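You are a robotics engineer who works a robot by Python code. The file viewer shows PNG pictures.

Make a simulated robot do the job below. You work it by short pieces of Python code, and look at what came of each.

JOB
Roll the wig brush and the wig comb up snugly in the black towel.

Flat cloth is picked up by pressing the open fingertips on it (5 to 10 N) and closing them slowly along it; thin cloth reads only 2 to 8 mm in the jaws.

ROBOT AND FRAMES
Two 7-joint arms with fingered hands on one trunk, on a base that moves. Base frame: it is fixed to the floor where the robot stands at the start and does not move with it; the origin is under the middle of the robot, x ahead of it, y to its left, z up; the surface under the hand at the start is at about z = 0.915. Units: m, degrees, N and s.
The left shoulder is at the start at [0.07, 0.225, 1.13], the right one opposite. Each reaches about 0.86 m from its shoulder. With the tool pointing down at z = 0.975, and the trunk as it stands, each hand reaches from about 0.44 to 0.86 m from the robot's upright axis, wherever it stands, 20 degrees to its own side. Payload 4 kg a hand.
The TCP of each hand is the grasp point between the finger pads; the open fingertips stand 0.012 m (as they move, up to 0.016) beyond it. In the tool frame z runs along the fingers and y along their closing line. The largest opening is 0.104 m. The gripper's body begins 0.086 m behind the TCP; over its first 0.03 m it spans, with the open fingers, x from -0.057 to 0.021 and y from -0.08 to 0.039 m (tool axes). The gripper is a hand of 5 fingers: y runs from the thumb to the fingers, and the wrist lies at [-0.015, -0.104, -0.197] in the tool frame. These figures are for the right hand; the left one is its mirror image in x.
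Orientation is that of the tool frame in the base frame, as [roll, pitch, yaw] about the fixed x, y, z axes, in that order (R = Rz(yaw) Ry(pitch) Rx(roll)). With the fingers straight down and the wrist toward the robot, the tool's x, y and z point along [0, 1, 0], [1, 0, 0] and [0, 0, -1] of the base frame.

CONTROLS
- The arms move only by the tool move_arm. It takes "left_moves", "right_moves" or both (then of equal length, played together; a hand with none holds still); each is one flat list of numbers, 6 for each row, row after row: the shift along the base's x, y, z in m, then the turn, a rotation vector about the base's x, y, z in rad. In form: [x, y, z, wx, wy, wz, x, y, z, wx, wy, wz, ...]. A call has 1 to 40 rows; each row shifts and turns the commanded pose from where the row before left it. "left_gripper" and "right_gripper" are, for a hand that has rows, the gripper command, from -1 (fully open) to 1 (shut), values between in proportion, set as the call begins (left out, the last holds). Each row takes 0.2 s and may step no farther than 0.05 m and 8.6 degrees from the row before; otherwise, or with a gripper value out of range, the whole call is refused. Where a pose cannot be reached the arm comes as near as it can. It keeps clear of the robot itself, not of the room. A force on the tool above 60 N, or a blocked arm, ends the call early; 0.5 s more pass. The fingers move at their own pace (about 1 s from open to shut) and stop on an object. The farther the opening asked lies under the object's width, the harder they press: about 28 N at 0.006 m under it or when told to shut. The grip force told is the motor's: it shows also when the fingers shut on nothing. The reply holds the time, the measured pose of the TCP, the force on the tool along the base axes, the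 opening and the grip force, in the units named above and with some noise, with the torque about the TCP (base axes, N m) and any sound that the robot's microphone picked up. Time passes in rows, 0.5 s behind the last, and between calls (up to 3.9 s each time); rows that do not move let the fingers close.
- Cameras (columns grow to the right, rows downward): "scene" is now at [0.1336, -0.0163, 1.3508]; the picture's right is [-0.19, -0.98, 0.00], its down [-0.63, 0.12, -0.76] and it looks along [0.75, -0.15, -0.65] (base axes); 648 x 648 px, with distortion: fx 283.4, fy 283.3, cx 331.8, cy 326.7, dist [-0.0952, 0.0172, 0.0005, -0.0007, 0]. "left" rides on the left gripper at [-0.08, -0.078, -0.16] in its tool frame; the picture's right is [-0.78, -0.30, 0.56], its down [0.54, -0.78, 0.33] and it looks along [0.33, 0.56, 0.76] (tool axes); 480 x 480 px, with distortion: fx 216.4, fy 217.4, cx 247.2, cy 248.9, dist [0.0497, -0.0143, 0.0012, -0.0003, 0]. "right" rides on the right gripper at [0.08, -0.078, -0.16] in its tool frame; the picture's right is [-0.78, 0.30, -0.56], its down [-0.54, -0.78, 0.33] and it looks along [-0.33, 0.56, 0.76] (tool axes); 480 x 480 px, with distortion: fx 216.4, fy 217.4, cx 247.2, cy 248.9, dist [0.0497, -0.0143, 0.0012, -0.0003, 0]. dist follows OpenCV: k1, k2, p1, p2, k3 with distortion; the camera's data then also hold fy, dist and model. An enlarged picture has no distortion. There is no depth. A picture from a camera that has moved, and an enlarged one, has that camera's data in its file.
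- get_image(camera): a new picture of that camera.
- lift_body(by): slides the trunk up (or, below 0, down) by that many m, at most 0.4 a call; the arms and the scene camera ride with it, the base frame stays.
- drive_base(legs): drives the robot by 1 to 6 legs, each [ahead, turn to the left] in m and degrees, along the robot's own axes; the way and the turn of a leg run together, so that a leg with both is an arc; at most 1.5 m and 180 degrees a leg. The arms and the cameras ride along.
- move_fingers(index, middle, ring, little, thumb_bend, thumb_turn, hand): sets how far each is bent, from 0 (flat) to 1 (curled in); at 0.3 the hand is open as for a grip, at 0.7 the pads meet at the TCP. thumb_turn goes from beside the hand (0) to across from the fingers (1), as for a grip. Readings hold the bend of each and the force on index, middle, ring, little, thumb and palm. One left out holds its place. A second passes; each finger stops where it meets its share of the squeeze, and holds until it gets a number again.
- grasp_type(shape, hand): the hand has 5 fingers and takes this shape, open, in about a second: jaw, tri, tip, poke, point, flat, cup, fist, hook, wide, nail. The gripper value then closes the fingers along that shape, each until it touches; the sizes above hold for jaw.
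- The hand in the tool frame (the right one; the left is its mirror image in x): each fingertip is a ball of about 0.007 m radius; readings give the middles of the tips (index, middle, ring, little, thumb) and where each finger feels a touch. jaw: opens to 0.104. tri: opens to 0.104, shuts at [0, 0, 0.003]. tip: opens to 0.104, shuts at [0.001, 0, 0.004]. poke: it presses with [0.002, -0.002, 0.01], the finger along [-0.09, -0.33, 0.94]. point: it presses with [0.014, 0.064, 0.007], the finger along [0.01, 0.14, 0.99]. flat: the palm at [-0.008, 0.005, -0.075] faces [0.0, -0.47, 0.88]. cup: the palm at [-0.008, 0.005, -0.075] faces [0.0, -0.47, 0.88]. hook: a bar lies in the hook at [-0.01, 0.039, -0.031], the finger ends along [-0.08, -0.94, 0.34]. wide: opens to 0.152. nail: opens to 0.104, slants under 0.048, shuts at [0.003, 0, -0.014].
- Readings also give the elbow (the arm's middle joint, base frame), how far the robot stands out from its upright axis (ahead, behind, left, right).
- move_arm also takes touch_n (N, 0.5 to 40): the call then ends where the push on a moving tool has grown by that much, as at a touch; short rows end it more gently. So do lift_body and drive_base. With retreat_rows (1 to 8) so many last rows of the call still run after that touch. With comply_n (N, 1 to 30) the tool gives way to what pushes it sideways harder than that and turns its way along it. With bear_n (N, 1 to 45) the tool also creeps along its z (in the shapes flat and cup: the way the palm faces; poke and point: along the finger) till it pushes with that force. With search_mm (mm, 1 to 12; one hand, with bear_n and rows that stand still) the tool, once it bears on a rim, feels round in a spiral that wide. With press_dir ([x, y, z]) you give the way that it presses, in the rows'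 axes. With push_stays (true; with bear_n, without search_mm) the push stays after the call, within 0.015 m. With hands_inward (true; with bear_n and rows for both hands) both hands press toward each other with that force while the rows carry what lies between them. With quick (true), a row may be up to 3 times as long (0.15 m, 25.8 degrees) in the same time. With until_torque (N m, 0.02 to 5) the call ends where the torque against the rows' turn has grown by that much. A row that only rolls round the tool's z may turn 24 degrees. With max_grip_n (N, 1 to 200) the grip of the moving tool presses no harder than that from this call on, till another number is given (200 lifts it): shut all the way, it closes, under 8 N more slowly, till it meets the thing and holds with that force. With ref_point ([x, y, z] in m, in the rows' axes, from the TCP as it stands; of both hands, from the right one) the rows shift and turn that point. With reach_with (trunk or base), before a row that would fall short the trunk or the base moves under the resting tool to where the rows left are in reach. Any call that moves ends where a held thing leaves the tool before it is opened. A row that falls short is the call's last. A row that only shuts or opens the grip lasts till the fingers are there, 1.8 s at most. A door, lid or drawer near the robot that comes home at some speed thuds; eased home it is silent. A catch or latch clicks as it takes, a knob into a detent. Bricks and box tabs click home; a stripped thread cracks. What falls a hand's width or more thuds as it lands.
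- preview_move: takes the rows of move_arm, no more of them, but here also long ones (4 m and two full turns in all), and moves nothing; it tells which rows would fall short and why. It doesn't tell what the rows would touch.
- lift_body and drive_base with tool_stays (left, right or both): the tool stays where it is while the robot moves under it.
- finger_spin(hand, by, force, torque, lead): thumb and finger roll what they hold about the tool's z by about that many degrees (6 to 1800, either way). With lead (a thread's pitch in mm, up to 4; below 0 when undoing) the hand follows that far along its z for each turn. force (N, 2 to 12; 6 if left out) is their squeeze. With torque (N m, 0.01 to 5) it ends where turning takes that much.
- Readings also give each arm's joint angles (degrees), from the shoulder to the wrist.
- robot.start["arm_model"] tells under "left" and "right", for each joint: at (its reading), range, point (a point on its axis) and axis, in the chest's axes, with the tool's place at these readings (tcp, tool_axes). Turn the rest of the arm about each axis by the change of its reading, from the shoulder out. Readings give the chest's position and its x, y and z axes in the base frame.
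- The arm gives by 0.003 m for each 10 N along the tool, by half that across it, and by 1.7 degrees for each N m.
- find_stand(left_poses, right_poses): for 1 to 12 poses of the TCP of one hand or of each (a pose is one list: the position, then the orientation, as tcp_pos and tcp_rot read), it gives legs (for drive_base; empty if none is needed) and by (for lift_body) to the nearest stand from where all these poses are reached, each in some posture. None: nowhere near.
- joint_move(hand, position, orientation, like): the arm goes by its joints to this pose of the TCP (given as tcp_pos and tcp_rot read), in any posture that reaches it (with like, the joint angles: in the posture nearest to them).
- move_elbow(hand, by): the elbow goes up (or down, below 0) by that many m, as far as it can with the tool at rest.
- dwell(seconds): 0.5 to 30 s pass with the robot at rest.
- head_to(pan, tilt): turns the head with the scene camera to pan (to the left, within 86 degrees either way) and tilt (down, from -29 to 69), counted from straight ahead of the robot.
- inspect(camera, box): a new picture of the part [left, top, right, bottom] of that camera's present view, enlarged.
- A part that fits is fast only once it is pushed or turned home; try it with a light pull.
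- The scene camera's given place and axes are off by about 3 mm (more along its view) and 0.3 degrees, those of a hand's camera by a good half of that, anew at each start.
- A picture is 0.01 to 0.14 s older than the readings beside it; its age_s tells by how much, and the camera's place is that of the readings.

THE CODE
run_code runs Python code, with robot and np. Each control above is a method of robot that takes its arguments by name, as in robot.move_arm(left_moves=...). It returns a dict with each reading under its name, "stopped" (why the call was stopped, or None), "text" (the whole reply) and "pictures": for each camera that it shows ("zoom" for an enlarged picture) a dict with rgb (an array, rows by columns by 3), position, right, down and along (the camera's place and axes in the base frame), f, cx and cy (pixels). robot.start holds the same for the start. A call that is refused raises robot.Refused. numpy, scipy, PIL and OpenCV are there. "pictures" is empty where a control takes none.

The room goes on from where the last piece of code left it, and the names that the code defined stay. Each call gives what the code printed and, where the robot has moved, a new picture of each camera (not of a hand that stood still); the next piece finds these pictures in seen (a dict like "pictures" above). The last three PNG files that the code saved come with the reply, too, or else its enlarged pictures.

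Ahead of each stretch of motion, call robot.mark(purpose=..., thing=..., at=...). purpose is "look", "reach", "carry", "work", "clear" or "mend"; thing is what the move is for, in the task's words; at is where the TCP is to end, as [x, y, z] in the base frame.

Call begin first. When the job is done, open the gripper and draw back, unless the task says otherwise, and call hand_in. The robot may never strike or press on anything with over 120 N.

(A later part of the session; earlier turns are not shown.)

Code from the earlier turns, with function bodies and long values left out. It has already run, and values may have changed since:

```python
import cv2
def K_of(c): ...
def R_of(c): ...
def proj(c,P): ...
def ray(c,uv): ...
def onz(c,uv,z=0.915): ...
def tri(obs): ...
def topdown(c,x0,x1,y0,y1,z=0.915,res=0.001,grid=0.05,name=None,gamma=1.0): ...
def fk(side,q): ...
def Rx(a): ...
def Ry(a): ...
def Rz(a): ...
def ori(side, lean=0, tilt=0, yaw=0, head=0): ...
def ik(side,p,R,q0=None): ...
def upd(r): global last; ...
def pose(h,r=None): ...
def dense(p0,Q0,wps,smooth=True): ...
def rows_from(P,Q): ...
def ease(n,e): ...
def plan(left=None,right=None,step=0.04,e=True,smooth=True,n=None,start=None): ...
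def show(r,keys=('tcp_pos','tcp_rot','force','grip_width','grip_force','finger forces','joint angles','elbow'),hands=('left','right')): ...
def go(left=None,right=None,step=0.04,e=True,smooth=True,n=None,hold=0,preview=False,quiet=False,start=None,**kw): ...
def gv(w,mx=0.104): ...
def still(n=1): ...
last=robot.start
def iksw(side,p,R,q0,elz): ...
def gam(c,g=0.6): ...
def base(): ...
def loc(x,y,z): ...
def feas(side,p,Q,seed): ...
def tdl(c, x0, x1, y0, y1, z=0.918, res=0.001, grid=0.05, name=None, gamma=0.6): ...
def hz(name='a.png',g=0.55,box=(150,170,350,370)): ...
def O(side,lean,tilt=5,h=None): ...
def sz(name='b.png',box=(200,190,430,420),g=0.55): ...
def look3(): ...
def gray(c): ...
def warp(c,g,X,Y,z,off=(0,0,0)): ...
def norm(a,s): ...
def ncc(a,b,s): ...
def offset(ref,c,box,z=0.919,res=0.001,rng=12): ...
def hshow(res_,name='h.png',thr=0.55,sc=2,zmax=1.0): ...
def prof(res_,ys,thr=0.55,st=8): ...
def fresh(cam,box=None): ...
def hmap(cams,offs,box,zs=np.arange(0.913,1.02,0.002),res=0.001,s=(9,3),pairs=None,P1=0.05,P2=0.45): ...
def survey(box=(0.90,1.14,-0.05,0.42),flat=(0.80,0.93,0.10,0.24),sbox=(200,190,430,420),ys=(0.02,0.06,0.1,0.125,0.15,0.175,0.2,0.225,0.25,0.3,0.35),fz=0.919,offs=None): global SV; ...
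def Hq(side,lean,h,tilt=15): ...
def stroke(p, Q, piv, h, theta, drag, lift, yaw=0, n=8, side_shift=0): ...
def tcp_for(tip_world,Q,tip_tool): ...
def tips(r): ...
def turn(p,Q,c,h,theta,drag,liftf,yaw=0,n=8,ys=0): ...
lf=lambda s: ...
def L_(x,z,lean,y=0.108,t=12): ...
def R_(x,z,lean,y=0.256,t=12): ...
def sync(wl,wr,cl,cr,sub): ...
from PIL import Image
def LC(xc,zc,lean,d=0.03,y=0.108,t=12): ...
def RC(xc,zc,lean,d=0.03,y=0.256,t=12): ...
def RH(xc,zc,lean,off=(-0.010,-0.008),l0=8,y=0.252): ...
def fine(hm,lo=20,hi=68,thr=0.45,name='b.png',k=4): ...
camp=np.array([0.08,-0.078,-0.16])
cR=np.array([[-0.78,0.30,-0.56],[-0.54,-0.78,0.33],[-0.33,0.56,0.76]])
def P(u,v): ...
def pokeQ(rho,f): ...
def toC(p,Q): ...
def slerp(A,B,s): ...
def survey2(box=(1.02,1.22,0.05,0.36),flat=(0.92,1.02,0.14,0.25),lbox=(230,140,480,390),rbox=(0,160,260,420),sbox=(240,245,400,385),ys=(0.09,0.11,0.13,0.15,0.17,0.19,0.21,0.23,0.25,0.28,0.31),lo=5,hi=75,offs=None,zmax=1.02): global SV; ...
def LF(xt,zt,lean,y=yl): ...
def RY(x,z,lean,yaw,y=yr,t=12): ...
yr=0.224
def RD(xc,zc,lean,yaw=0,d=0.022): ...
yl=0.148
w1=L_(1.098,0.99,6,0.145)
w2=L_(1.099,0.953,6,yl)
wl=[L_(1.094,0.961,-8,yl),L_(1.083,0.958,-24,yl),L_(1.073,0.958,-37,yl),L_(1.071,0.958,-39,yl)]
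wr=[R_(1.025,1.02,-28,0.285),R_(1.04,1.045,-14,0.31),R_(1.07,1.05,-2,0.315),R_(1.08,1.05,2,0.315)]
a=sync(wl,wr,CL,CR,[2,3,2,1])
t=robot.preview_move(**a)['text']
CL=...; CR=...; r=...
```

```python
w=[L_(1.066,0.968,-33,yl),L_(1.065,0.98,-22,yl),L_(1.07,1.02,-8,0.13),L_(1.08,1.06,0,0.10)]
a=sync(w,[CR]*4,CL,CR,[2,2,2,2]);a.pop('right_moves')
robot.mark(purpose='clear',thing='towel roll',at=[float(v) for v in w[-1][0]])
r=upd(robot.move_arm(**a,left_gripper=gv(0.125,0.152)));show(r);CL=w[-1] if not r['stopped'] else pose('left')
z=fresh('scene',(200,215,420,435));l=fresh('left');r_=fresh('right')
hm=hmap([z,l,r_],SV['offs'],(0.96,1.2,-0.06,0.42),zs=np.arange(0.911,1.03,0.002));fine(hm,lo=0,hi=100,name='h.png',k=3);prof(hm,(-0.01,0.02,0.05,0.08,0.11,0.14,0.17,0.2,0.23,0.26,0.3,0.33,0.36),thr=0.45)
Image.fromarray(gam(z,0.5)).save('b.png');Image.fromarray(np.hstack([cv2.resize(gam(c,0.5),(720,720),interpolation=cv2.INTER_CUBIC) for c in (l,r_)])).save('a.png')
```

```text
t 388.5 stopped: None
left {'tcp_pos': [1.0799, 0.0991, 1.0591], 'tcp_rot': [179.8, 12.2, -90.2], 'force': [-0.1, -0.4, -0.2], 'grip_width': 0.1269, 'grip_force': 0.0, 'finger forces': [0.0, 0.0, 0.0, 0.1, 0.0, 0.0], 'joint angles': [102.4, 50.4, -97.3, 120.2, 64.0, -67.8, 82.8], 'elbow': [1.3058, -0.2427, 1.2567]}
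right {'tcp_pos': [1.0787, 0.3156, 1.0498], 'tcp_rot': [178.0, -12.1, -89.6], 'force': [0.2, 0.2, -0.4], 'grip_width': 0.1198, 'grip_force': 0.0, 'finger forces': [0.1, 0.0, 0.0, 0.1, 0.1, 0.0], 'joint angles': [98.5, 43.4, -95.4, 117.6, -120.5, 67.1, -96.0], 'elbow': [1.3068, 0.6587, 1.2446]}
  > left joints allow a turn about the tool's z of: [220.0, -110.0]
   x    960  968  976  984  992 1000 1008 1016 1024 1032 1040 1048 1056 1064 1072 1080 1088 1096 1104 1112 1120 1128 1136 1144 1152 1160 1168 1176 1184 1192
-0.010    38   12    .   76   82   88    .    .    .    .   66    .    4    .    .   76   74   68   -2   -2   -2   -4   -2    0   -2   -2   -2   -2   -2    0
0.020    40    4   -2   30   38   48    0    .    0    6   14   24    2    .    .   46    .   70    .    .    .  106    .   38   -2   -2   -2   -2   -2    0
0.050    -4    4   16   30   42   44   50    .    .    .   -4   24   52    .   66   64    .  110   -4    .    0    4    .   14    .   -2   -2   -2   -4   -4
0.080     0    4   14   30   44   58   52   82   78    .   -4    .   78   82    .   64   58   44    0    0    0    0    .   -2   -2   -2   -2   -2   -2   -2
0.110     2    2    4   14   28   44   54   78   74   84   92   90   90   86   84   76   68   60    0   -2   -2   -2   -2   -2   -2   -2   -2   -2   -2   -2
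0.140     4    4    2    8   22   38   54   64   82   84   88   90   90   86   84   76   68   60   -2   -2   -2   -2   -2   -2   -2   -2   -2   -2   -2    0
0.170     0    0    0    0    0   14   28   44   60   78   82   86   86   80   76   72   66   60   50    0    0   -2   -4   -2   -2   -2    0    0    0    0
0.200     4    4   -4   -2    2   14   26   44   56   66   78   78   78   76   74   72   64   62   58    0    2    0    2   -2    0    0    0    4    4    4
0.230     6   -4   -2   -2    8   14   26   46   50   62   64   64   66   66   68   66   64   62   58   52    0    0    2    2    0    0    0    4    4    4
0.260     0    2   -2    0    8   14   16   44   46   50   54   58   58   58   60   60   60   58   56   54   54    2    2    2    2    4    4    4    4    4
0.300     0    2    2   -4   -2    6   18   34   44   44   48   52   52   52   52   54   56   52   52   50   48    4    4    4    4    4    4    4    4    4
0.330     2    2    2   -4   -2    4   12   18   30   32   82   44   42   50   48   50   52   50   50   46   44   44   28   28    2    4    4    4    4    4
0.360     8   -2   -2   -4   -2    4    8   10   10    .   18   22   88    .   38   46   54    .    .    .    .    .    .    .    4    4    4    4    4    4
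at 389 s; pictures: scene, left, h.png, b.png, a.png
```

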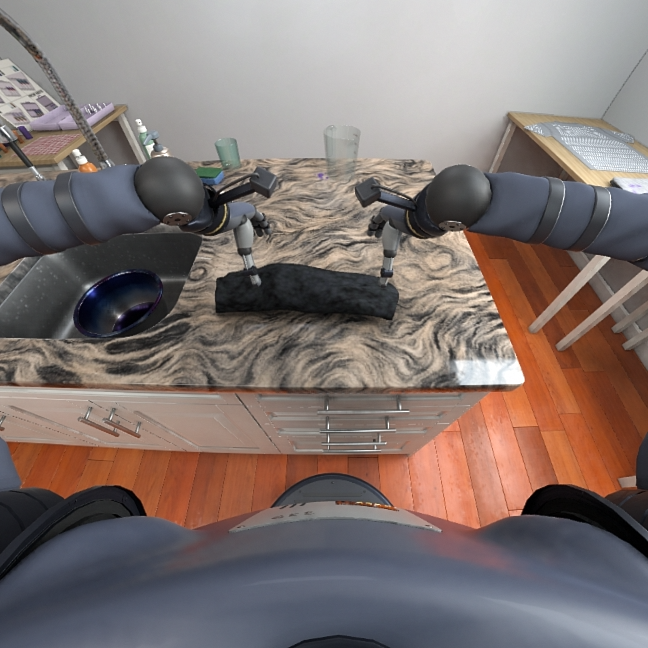

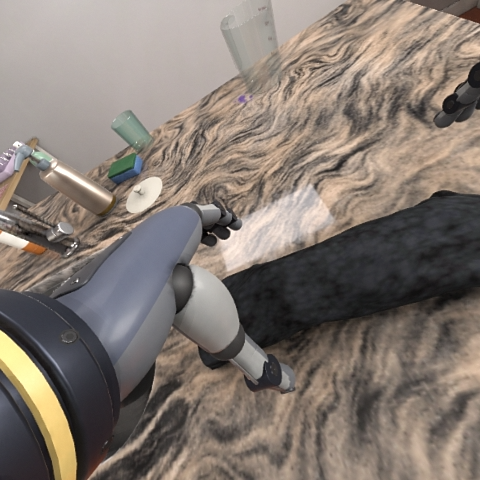

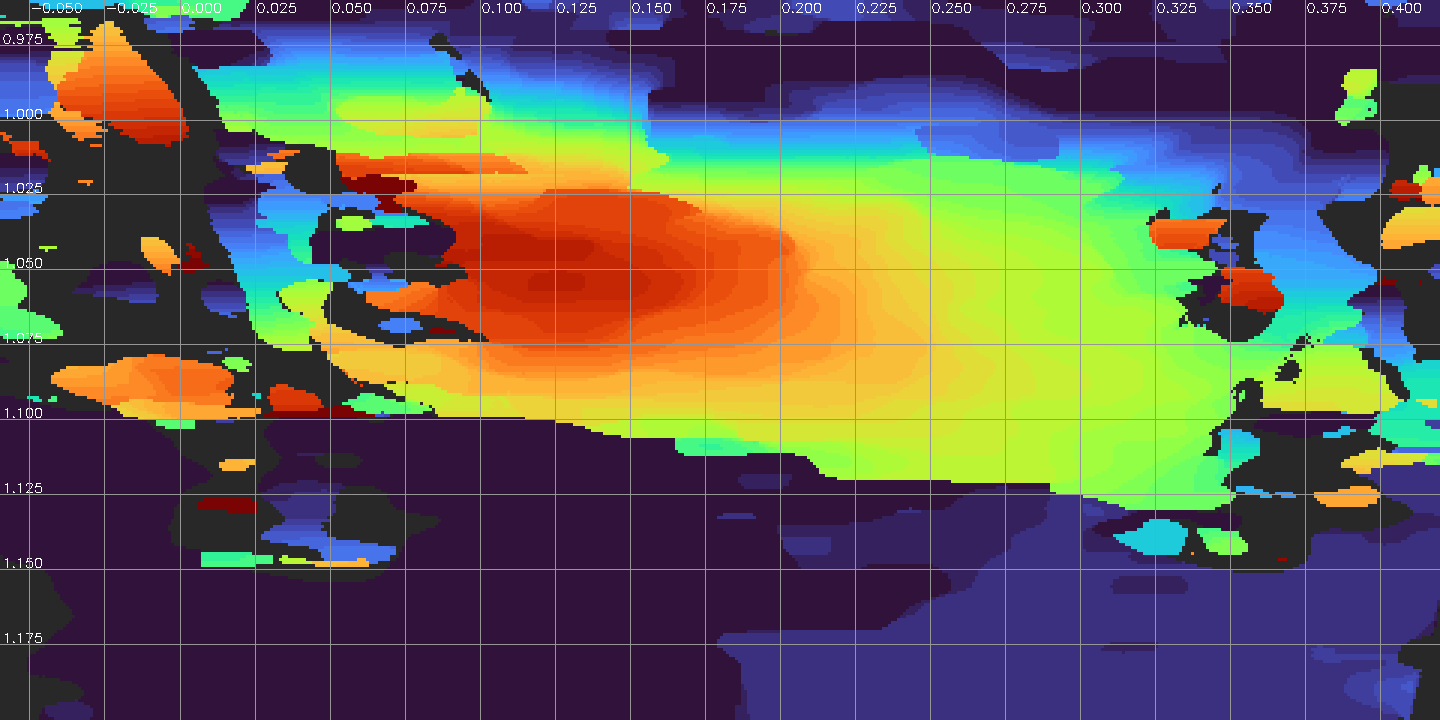

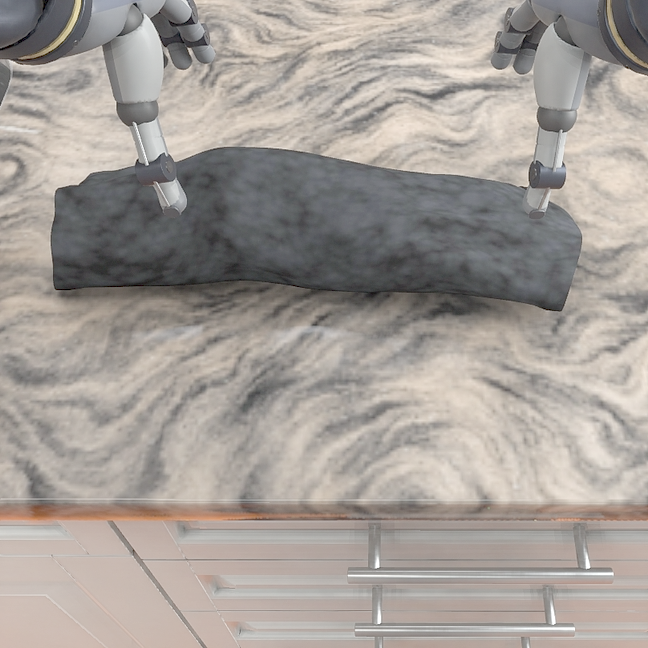

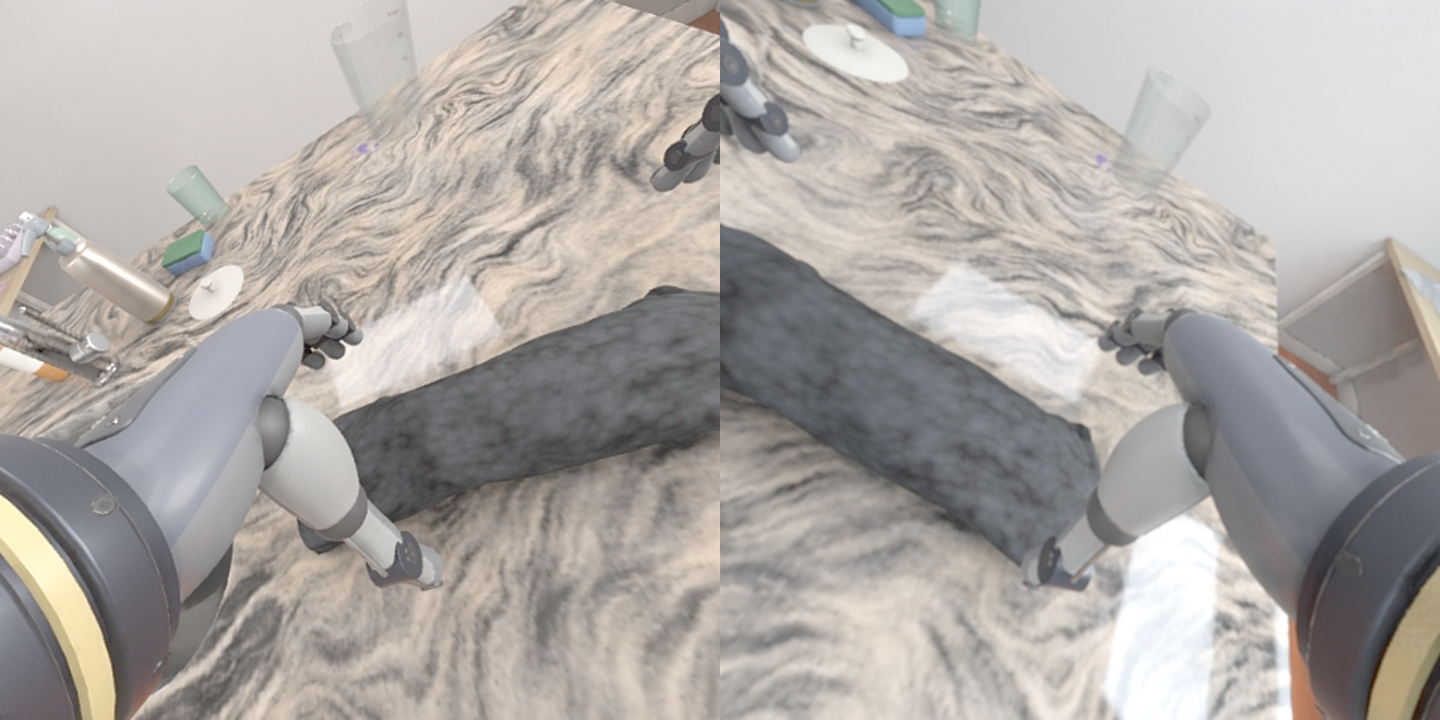

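```python
s=fresh('scene')
for uv in ((135,212),(75,220),(20,160),(0,55),(60,110)):
    print(uv,[list(onz(s,uv,zz).round(2)) for zz in (0.915,1.0,1.1,1.2)])
Cp=np.array(last['chest position']);Cr=np.array(last['chest axes']).T
for tilt,lean,yaw in ((65,0,0),(72,-5,0),(60,10,25)):
    QR=ori('right',lean,tilt,yaw,180);QL=ori('left',lean,tilt,-yaw,180)
    pR=np.array([1.02,0.49,1.0]);pL=np.array([0.99,-0.13,1.0])
    cr_=pR+QR@camp;cl_=pL+QL@(camp*np.array([-1,1,1]))
    v=cR@QR.T@(np.array([1.085,0.37,0.945])-cr_)
    print(tilt,lean,yaw,'camR',cr_.round(3),'camL',cl_.round(3),'wristL',(pL+QL@np.array([0.015,-0.104,-0.197])).round(3),'px',(247+216*v[0]/v[2]).round(),(249+216*v[1]/v[2]).round(),'low',(pR+np.array([[x,y,zz] for x in (-0.058,0.024) for y in (-0.09,0.09) for zz in (-0.129,0.0)])@QR.T)[:,2].min().round(3))
    go(left=[(np.array([1.04,-0.03,1.05]),slerp(CL[1],QL,0.5)),(pL,QL)],right=[(np.array([1.05,0.42,1.045]),slerp(CR[1],QR,0.5)),(pR,QR)],start={'left':CL,'right':CR},preview=True)
Image.fromarray(gam(fresh('scene',(0,30,240,270)),0.7)).save('a.png')
```

```text
(135, 212) [[0.66, -0.39, 0.92], [0.8, -0.29, 1.0], [0.97, -0.17, 1.1], [1.13, -0.04, 1.2]]
(75, 220) [[0.68, -0.6, 0.92], [0.82, -0.46, 1.0], [0.98, -0.29, 1.1], [1.14, -0.13, 1.2]]
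(20, 160) [[0.15, -1.16, 0.92], [0.38, -0.93, 1.0], [0.65, -0.65, 1.1], [0.92, -0.37, 1.2]]
(0, 55) [[-2.62, -3.23, 0.92], [-1.92, -2.64, 1.0], [-1.09, -1.95, 1.1], [-0.26, -1.25, 1.2]]
(60, 110) [[-0.58, -1.39, 0.92], [-0.22, -1.12, 1.0], [0.19, -0.79, 1.1], [0.61, -0.47, 1.2]]
65 0 0 camR [1.098 0.601 1.14 ] camL [ 1.068 -0.241  1.14 ] wristL [ 1.094 -0.315  1.07 ] px 164.0 358.0 low 0.947
8 rows every row is in reach
left fingertips at the last pose, as now bent (base frame): [[0.919, -0.131, 1.008], [0.918, -0.137, 0.992], [0.918, -0.147, 0.978], [0.921, -0.172, 0.973], [1.058, -0.134, 1.004]]
right fingertips at the last pose, as now bent (base frame): [[0.953, 0.49, 1.007], [0.952, 0.496, 0.99], [0.951, 0.507, 0.977], [0.955, 0.531, 0.971], [1.086, 0.494, 1.001]]
72 -5 0 camR [1.087 0.617 1.132] camL [ 1.057 -0.257  1.132] wristL [ 1.09  -0.322  1.055] px 182.0 360.0 low 0.937
9 rows every row is in reach
left fingertips at the last pose, as now bent (base frame): [[0.919, -0.132, 1.002], [0.919, -0.136, 0.985], [0.921, -0.144, 0.97], [0.924, -0.168, 0.962], [1.058, -0.134, 1.009]]
right fingertips at the last pose, as now bent (base frame): [[0.953, 0.491, 1.001], [0.953, 0.494, 0.984], [0.954, 0.504, 0.969], [0.958, 0.527, 0.961], [1.086, 0.494, 1.007]]
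60 10 25 camR [1.075 0.612 1.142] camL [ 1.045 -0.252  1.142] wristL [ 1.024 -0.335  1.081] px 159.0 308.0 low 0.938
8 rows right hand would fall short: row 6, 7, 8 (row 6: joint 7 at its end (1 is at the shoulder); short by 0.017 m and 5.0 degrees; another posture of the arm reaches the last pose; with reach_with the robot looks for a place from which the rows are in reach)
left fingertips at the last pose, as now bent (base frame): [[0.928, -0.101, 1.019], [0.921, -0.108, 1.005], [0.914, -0.118, 0.992], [0.906, -0.142, 0.991], [1.05, -0.163, 0.993]]
right fingertips at the last pose, as now bent (base frame): [[0.962, 0.461, 1.017], [0.955, 0.468, 1.002], [0.947, 0.479, 0.991], [0.94, 0.502, 0.988], [1.078, 0.521, 0.991]]
at 389 s; pictures: scene, a.png
```

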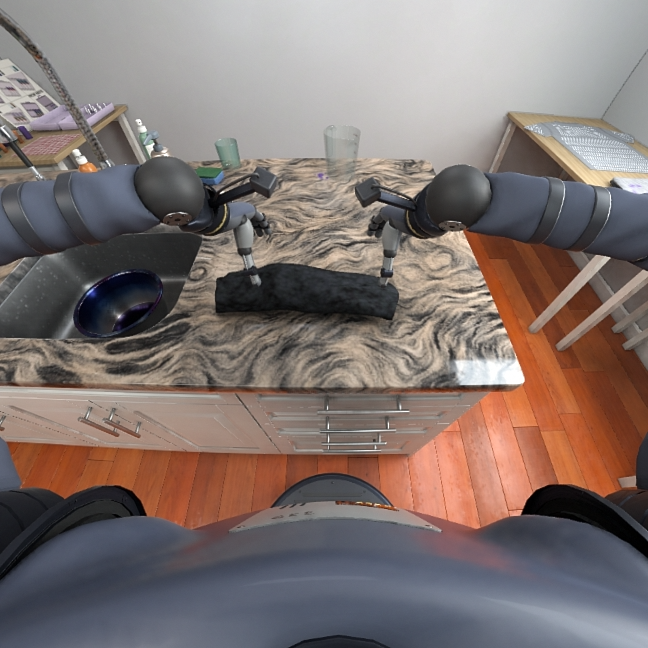

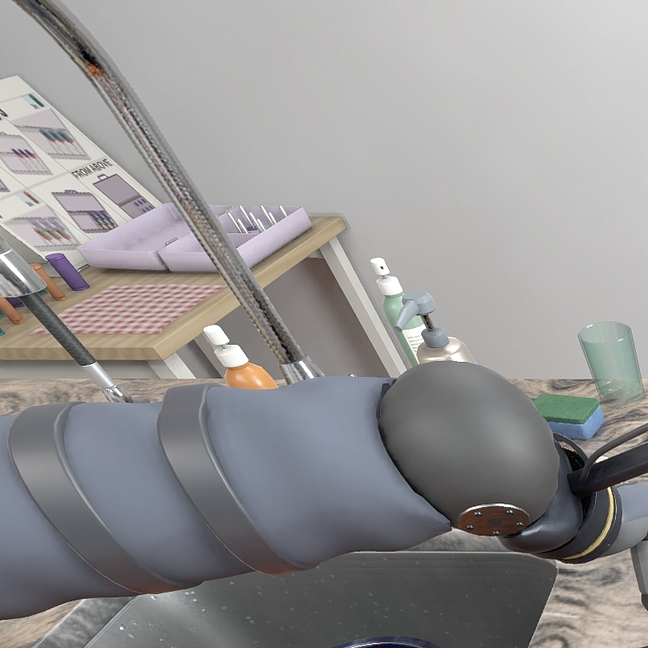

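```python
QR=ori('right',-5,72,0,180);QL=ori('left',-5,72,0,180)
pR=np.array([1.04,0.51,0.995]);pL=np.array([0.99,-0.14,0.995])
wl=[(np.array([1.04,-0.03,1.05]),slerp(CL[1],QL,0.5)),(pL,QL)];wr=[(np.array([1.06,0.425,1.045]),slerp(CR[1],QR,0.5)),(pR,QR)]
r=go(left=wl,right=wr,start={'left':CL,'right':CR},preview=True)
if 'every row' in r['text']:
    robot.mark(purpose='look',thing='the two ends of the towel roll',at=[float(v) for v in pR])
    r=go(left=wl,right=wr,start={'left':CL,'right':CR});CL,CR=wl[-1],wr[-1]
def endview(cam,P,half=62):
    c=fresh(cam);u=proj(c,P)[0];u=np.clip(u,half,480-half);e=fresh(cam,(int(u[0])-half,int(u[1])-half,int(u[0])+half,int(u[1])+half))
    u2=proj(e,[P,np.array(P)+[0,0,0.02]]);d=u2[1]-u2[0];ang=np.degrees(np.arctan2(d[0],-d[1]))
    im=cv2.resize(gam(e,0.42),(900,900),interpolation=cv2.INTER_CUBIC)
    return e,cv2.warpAffine(im,cv2.getRotationMatrix2D((450,450),ang,1),(900,900))
eL,iL=endview('left',[1.055,-0.005,0.945]);eR,iR=endview('right',[1.085,0.37,0.945])
Image.fromarray(np.hstack([iL,iR])).save('a.png');z=sz('b.png',box=(200,215,420,435),g=0.5)
```

```text
9 rows every row is in reach
left fingertips at the last pose, as now bent (base frame): [[0.919, -0.142, 0.997], [0.919, -0.146, 0.98], [0.921, -0.154, 0.965], [0.924, -0.178, 0.957], [1.058, -0.144, 1.004]]
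right fingertips at the last pose, as now bent (base frame): [[0.973, 0.511, 0.996], [0.973, 0.514, 0.979], [0.973, 0.524, 0.964], [0.978, 0.547, 0.956], [1.106, 0.514, 1.002]]
t 391.9 stopped: None
left {'tcp_pos': [0.9899, -0.14, 0.9983], 'tcp_rot': [-165.2, 71.2, -75.8], 'force': [0.5, -0.4, -0.5], 'grip_width': 0.1269, 'grip_force': 0.1, 'finger forces': [0.0, 0.1, 0.0, 0.0, 0.1, 0.0], 'joint angles': [55.9, 65.5, -67.2, 62.3, 160.3, -53.3, -11.8], 'elbow': [1.3895, -0.2991, 1.1329]}
right {'tcp_pos': [1.0392, 0.5123, 0.9961], 'tcp_rot': [-163.6, -71.0, -105.7], 'force': [-0.5, -0.8, -0.2], 'grip_width': 0.1198, 'grip_force': 0.0, 'finger forces': [0.0, 0.0, 0.0, 0.0, 0.0, 0.1], 'joint angles': [31.9, 58.6, -32.6, 81.1, -49.4, 48.7, -171.8], 'elbow': [1.4518, 0.7173, 1.0664]}
  > left joints allow a turn about the tool's z of: [50.0, -100.0]
  > right joints allow a turn about the tool's z of: [130.0, 0.0]
at 392 s; pictures: scene, right, left, a.png, b.png
```

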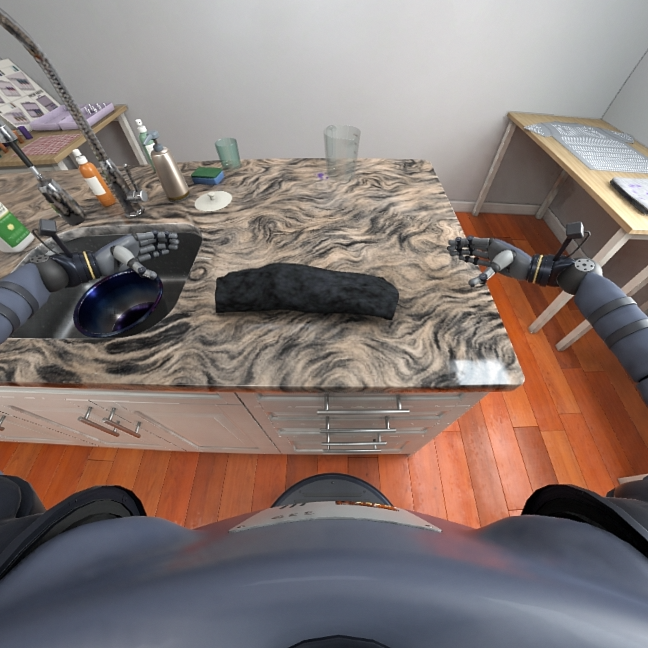

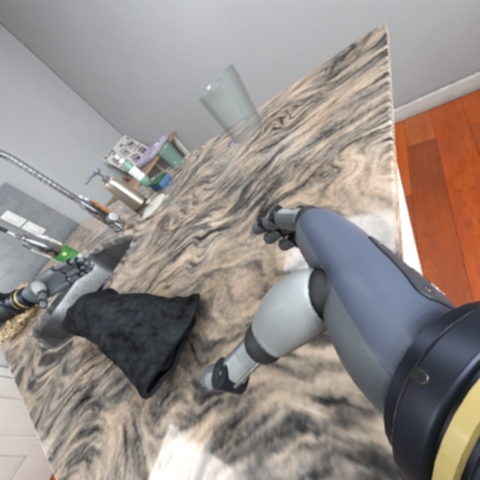

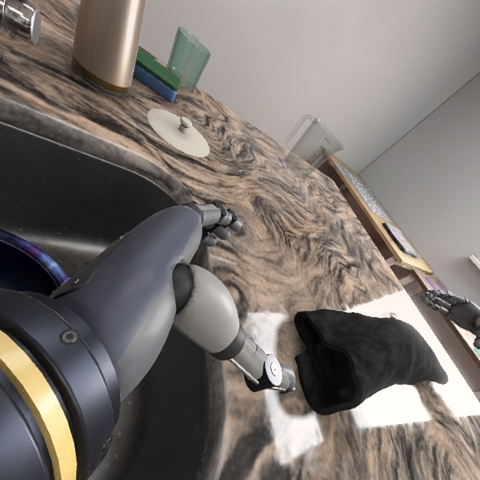

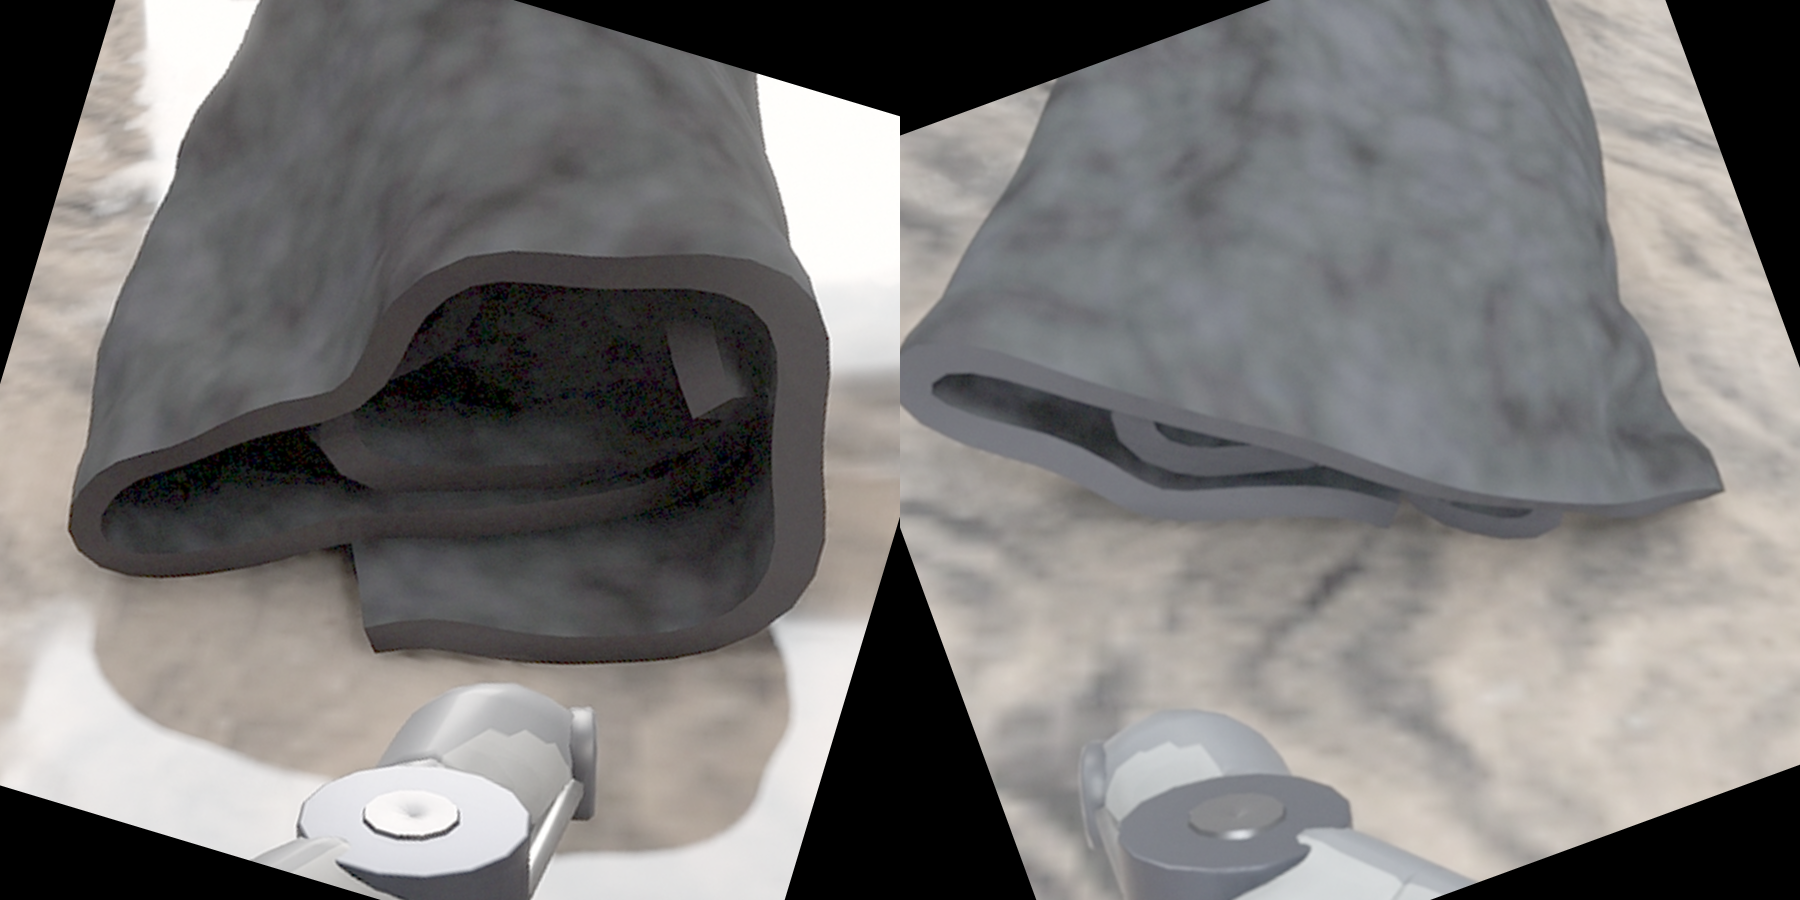

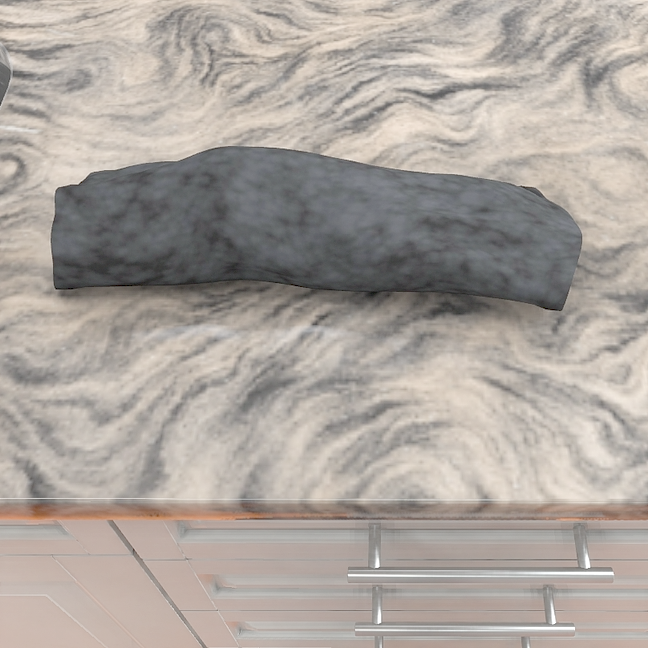

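```python
a=fresh('right',(50,260,220,430));b=fresh('left',(280,280,460,460))
Image.fromarray(np.hstack([cv2.resize(gam(k,0.42),(850,850),interpolation=cv2.INTER_CUBIC) for k in (b,a)])).save('a.png')
z0=z
r=upd(robot.dwell(seconds=3));z1=fresh('scene',(200,215,420,435))
g=lambda c:cv2.cvtColor(gam(c,0.5),cv2.COLOR_RGB2GRAY).astype(np.float32)
A,B=g(z0),g(z1)
for nm,(y0,y1,x0,x1) in dict(left=(185,280,60,190),head=(155,275,210,340),right=(185,290,420,560),counter=(340,480,150,500)).items():
    print(nm,np.round(cv2.phaseCorrelate(A[y0:y1,x0:x1].copy(),B[y0:y1,x0:x1].copy())[0],2))
l=fresh('left');r_=fresh('right')
hm=hmap([z1,l,r_],[(0,0,0),SV['offs'][1],SV['offs'][2]],(0.96,1.2,-0.06,0.42),zs=np.arange(0.911,1.03,0.002),s=(6,3));fine(hm,lo=0,hi=100,name='h.png',k=3)
tdl(z1,0.92,1.22,-0.08,0.44,z=0.955,res=0.0006,gamma=0.5,name='b.png');
```

```text
left [0.61 0.02]
head [0.55 0.02]
right [-0.01  0.  ]
counter [0.05 0.09]
at 395 s; pictures: scene, a.png, h.png, b.png
```

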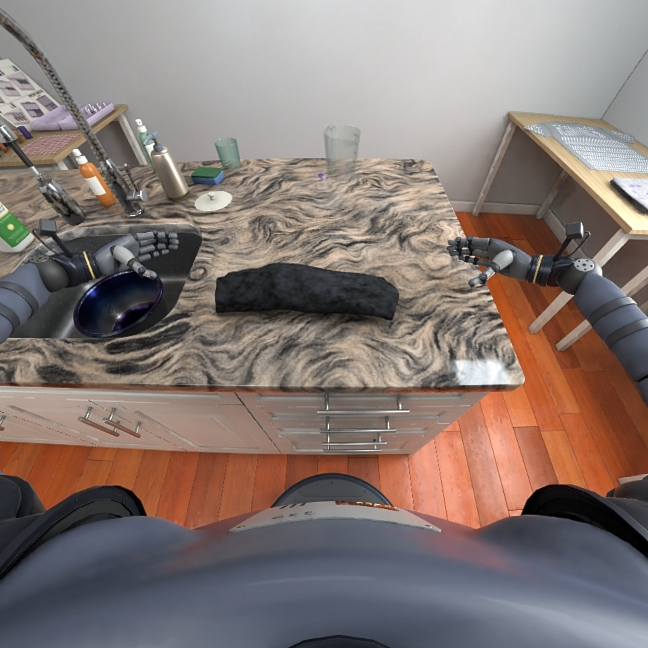

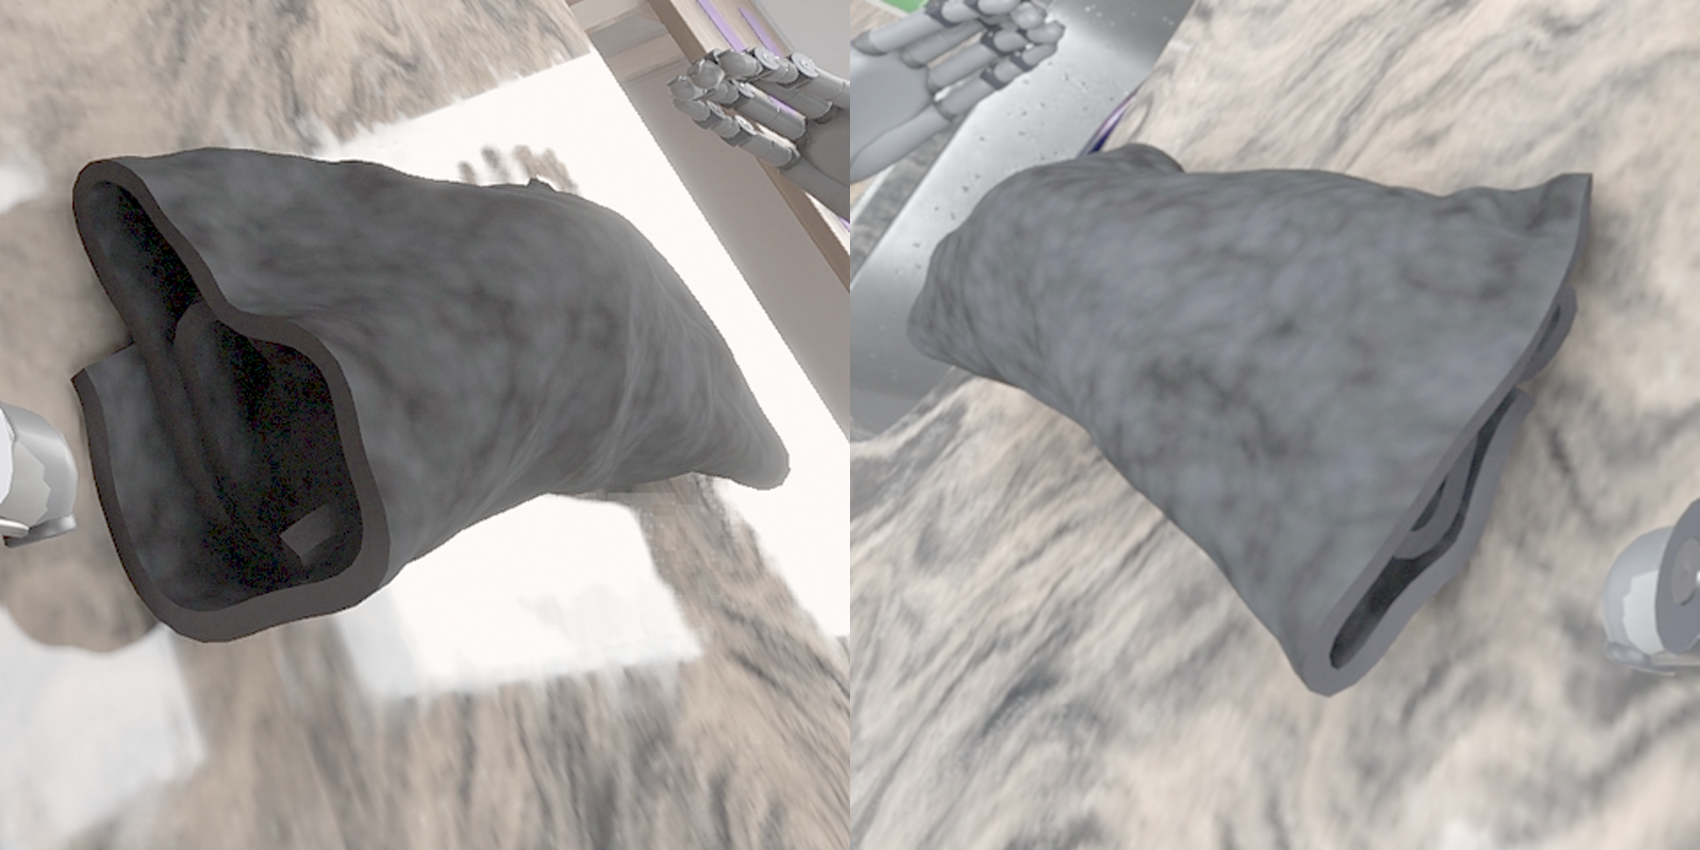

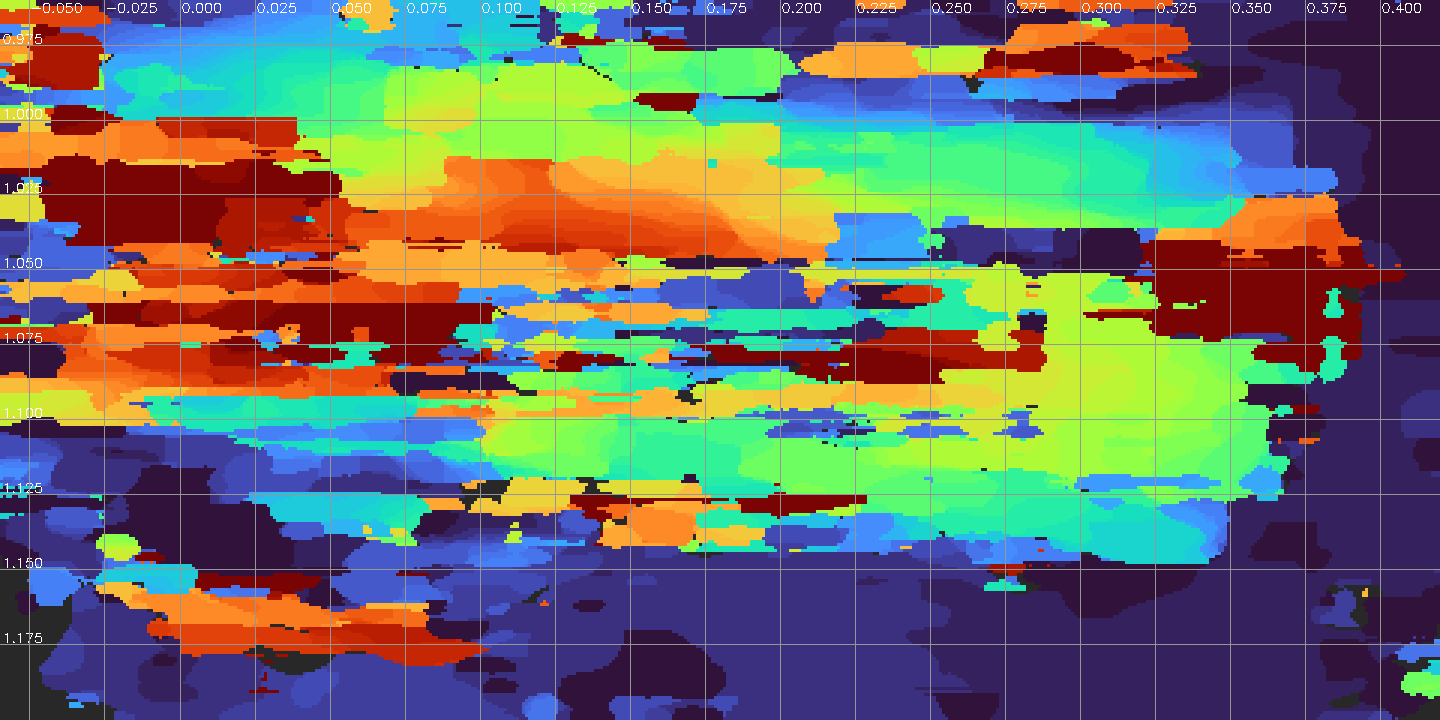

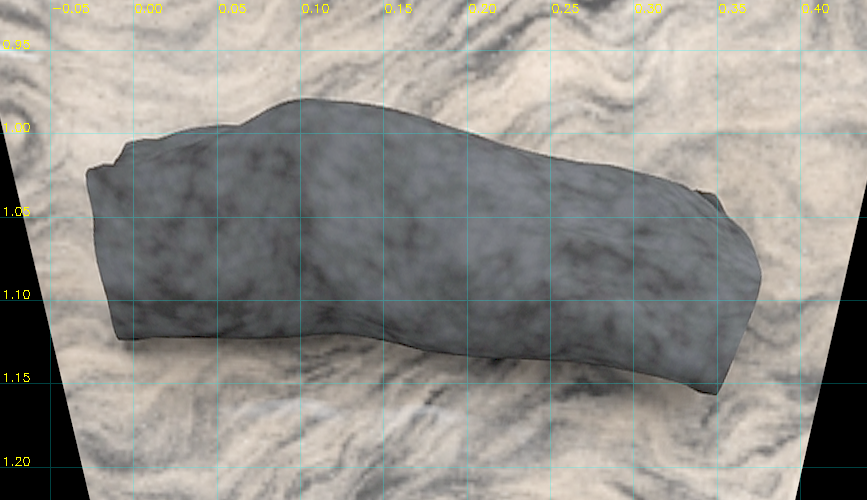

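```python
CL,CR=pose('left'),pose('right')
wl=[(np.array([1.08,-0.12,1.13]),ori('left',-10,45,0,180))];wr=[(np.array([1.12,0.50,1.13]),ori('right',-15,45,0,180))]
r=go(left=wl,right=wr,preview=True)
if 'every row' in r['text']:
    robot.mark(purpose='clear',thing='towel roll',at=[float(v) for v in wr[0][0]])
    r=go(left=wl,right=wr)
z2=sz('b.png',box=(200,215,420,435),g=0.5)
Image.fromarray(gam(fresh('scene',(110,100,400,290)),0.7)).save('a.png')
```

```text
6 rows every row is in reach
left fingertips at the last pose, as now bent (base frame): [[1.009, -0.118, 1.122], [1.011, -0.13, 1.11], [1.012, -0.144, 1.1], [1.015, -0.169, 1.104], [1.147, -0.123, 1.144]]
right fingertips at the last pose, as now bent (base frame): [[1.054, 0.495, 1.118], [1.057, 0.506, 1.104], [1.058, 0.522, 1.096], [1.061, 0.546, 1.099], [1.184, 0.501, 1.149]]
t 396.6 stopped: None
left {'tcp_pos': [1.0759, -0.1201, 1.1267], 'tcp_rot': [-165.4, 43.9, -79.5], 'force': [-0.1, 0.6, 0.1], 'grip_width': 0.1269, 'grip_force': 0.0, 'finger forces': [0.0, 0.0, 0.1, 0.0, 0.0, 0.0], 'joint angles': [75.4, 81.3, -62.1, 95.4, 116.2, -63.1, 31.9], 'elbow': [1.4525, -0.3328, 1.2005]}
right {'tcp_pos': [1.1208, 0.4995, 1.1275], 'tcp_rot': [-159.4, -43.5, -104.5], 'force': [0.2, 0.2, 0.0], 'grip_width': 0.1198, 'grip_force': 0.1, 'finger forces': [0.0, 0.0, 0.0, 0.0, 0.1, 0.1], 'joint angles': [58.4, 72.7, -39.2, 104.7, -73.4, 70.6, -133.5], 'elbow': [1.4584, 0.7551, 1.1623]}
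  > left joints allow a turn about the tool's z of: [110.0, -130.0]
  > right joints allow a turn about the tool's z of: [130.0, -30.0]
at 397 s; pictures: scene, right, left, b.png, a.png
```

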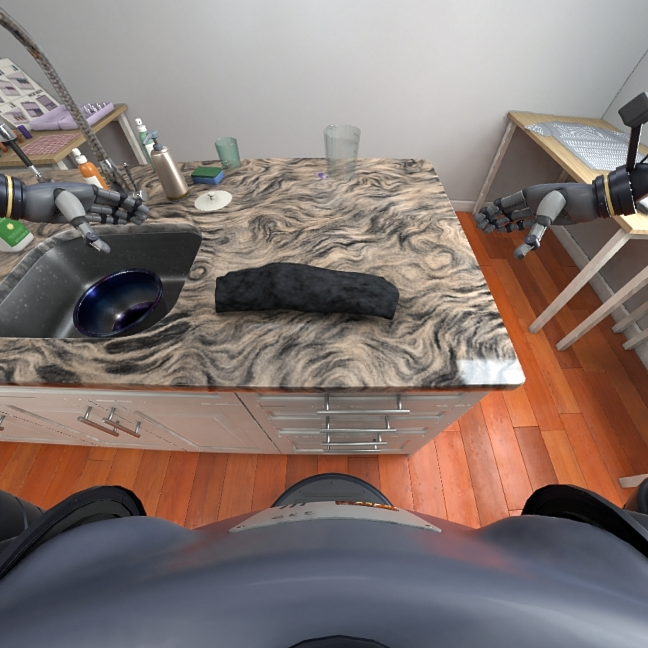

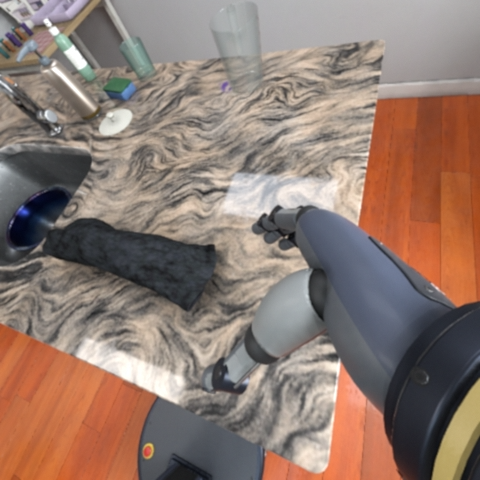

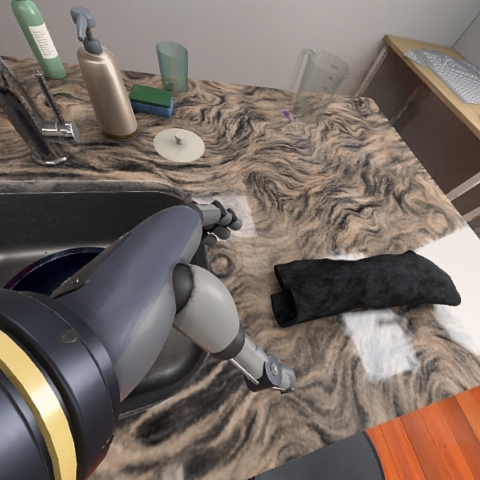

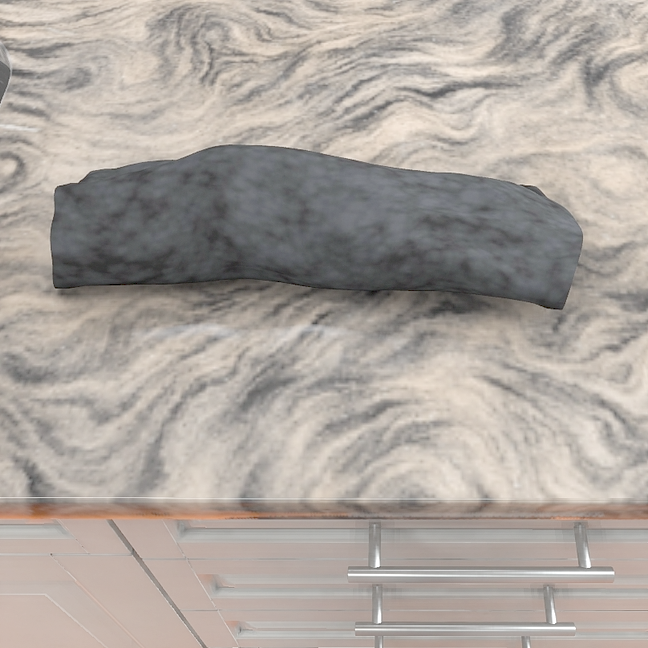

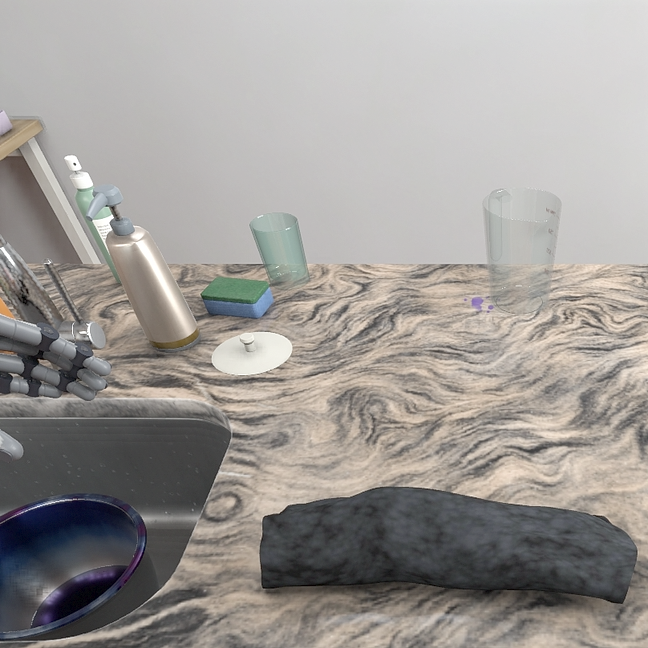

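Request:
hand_in()

```text
Handed in.
```

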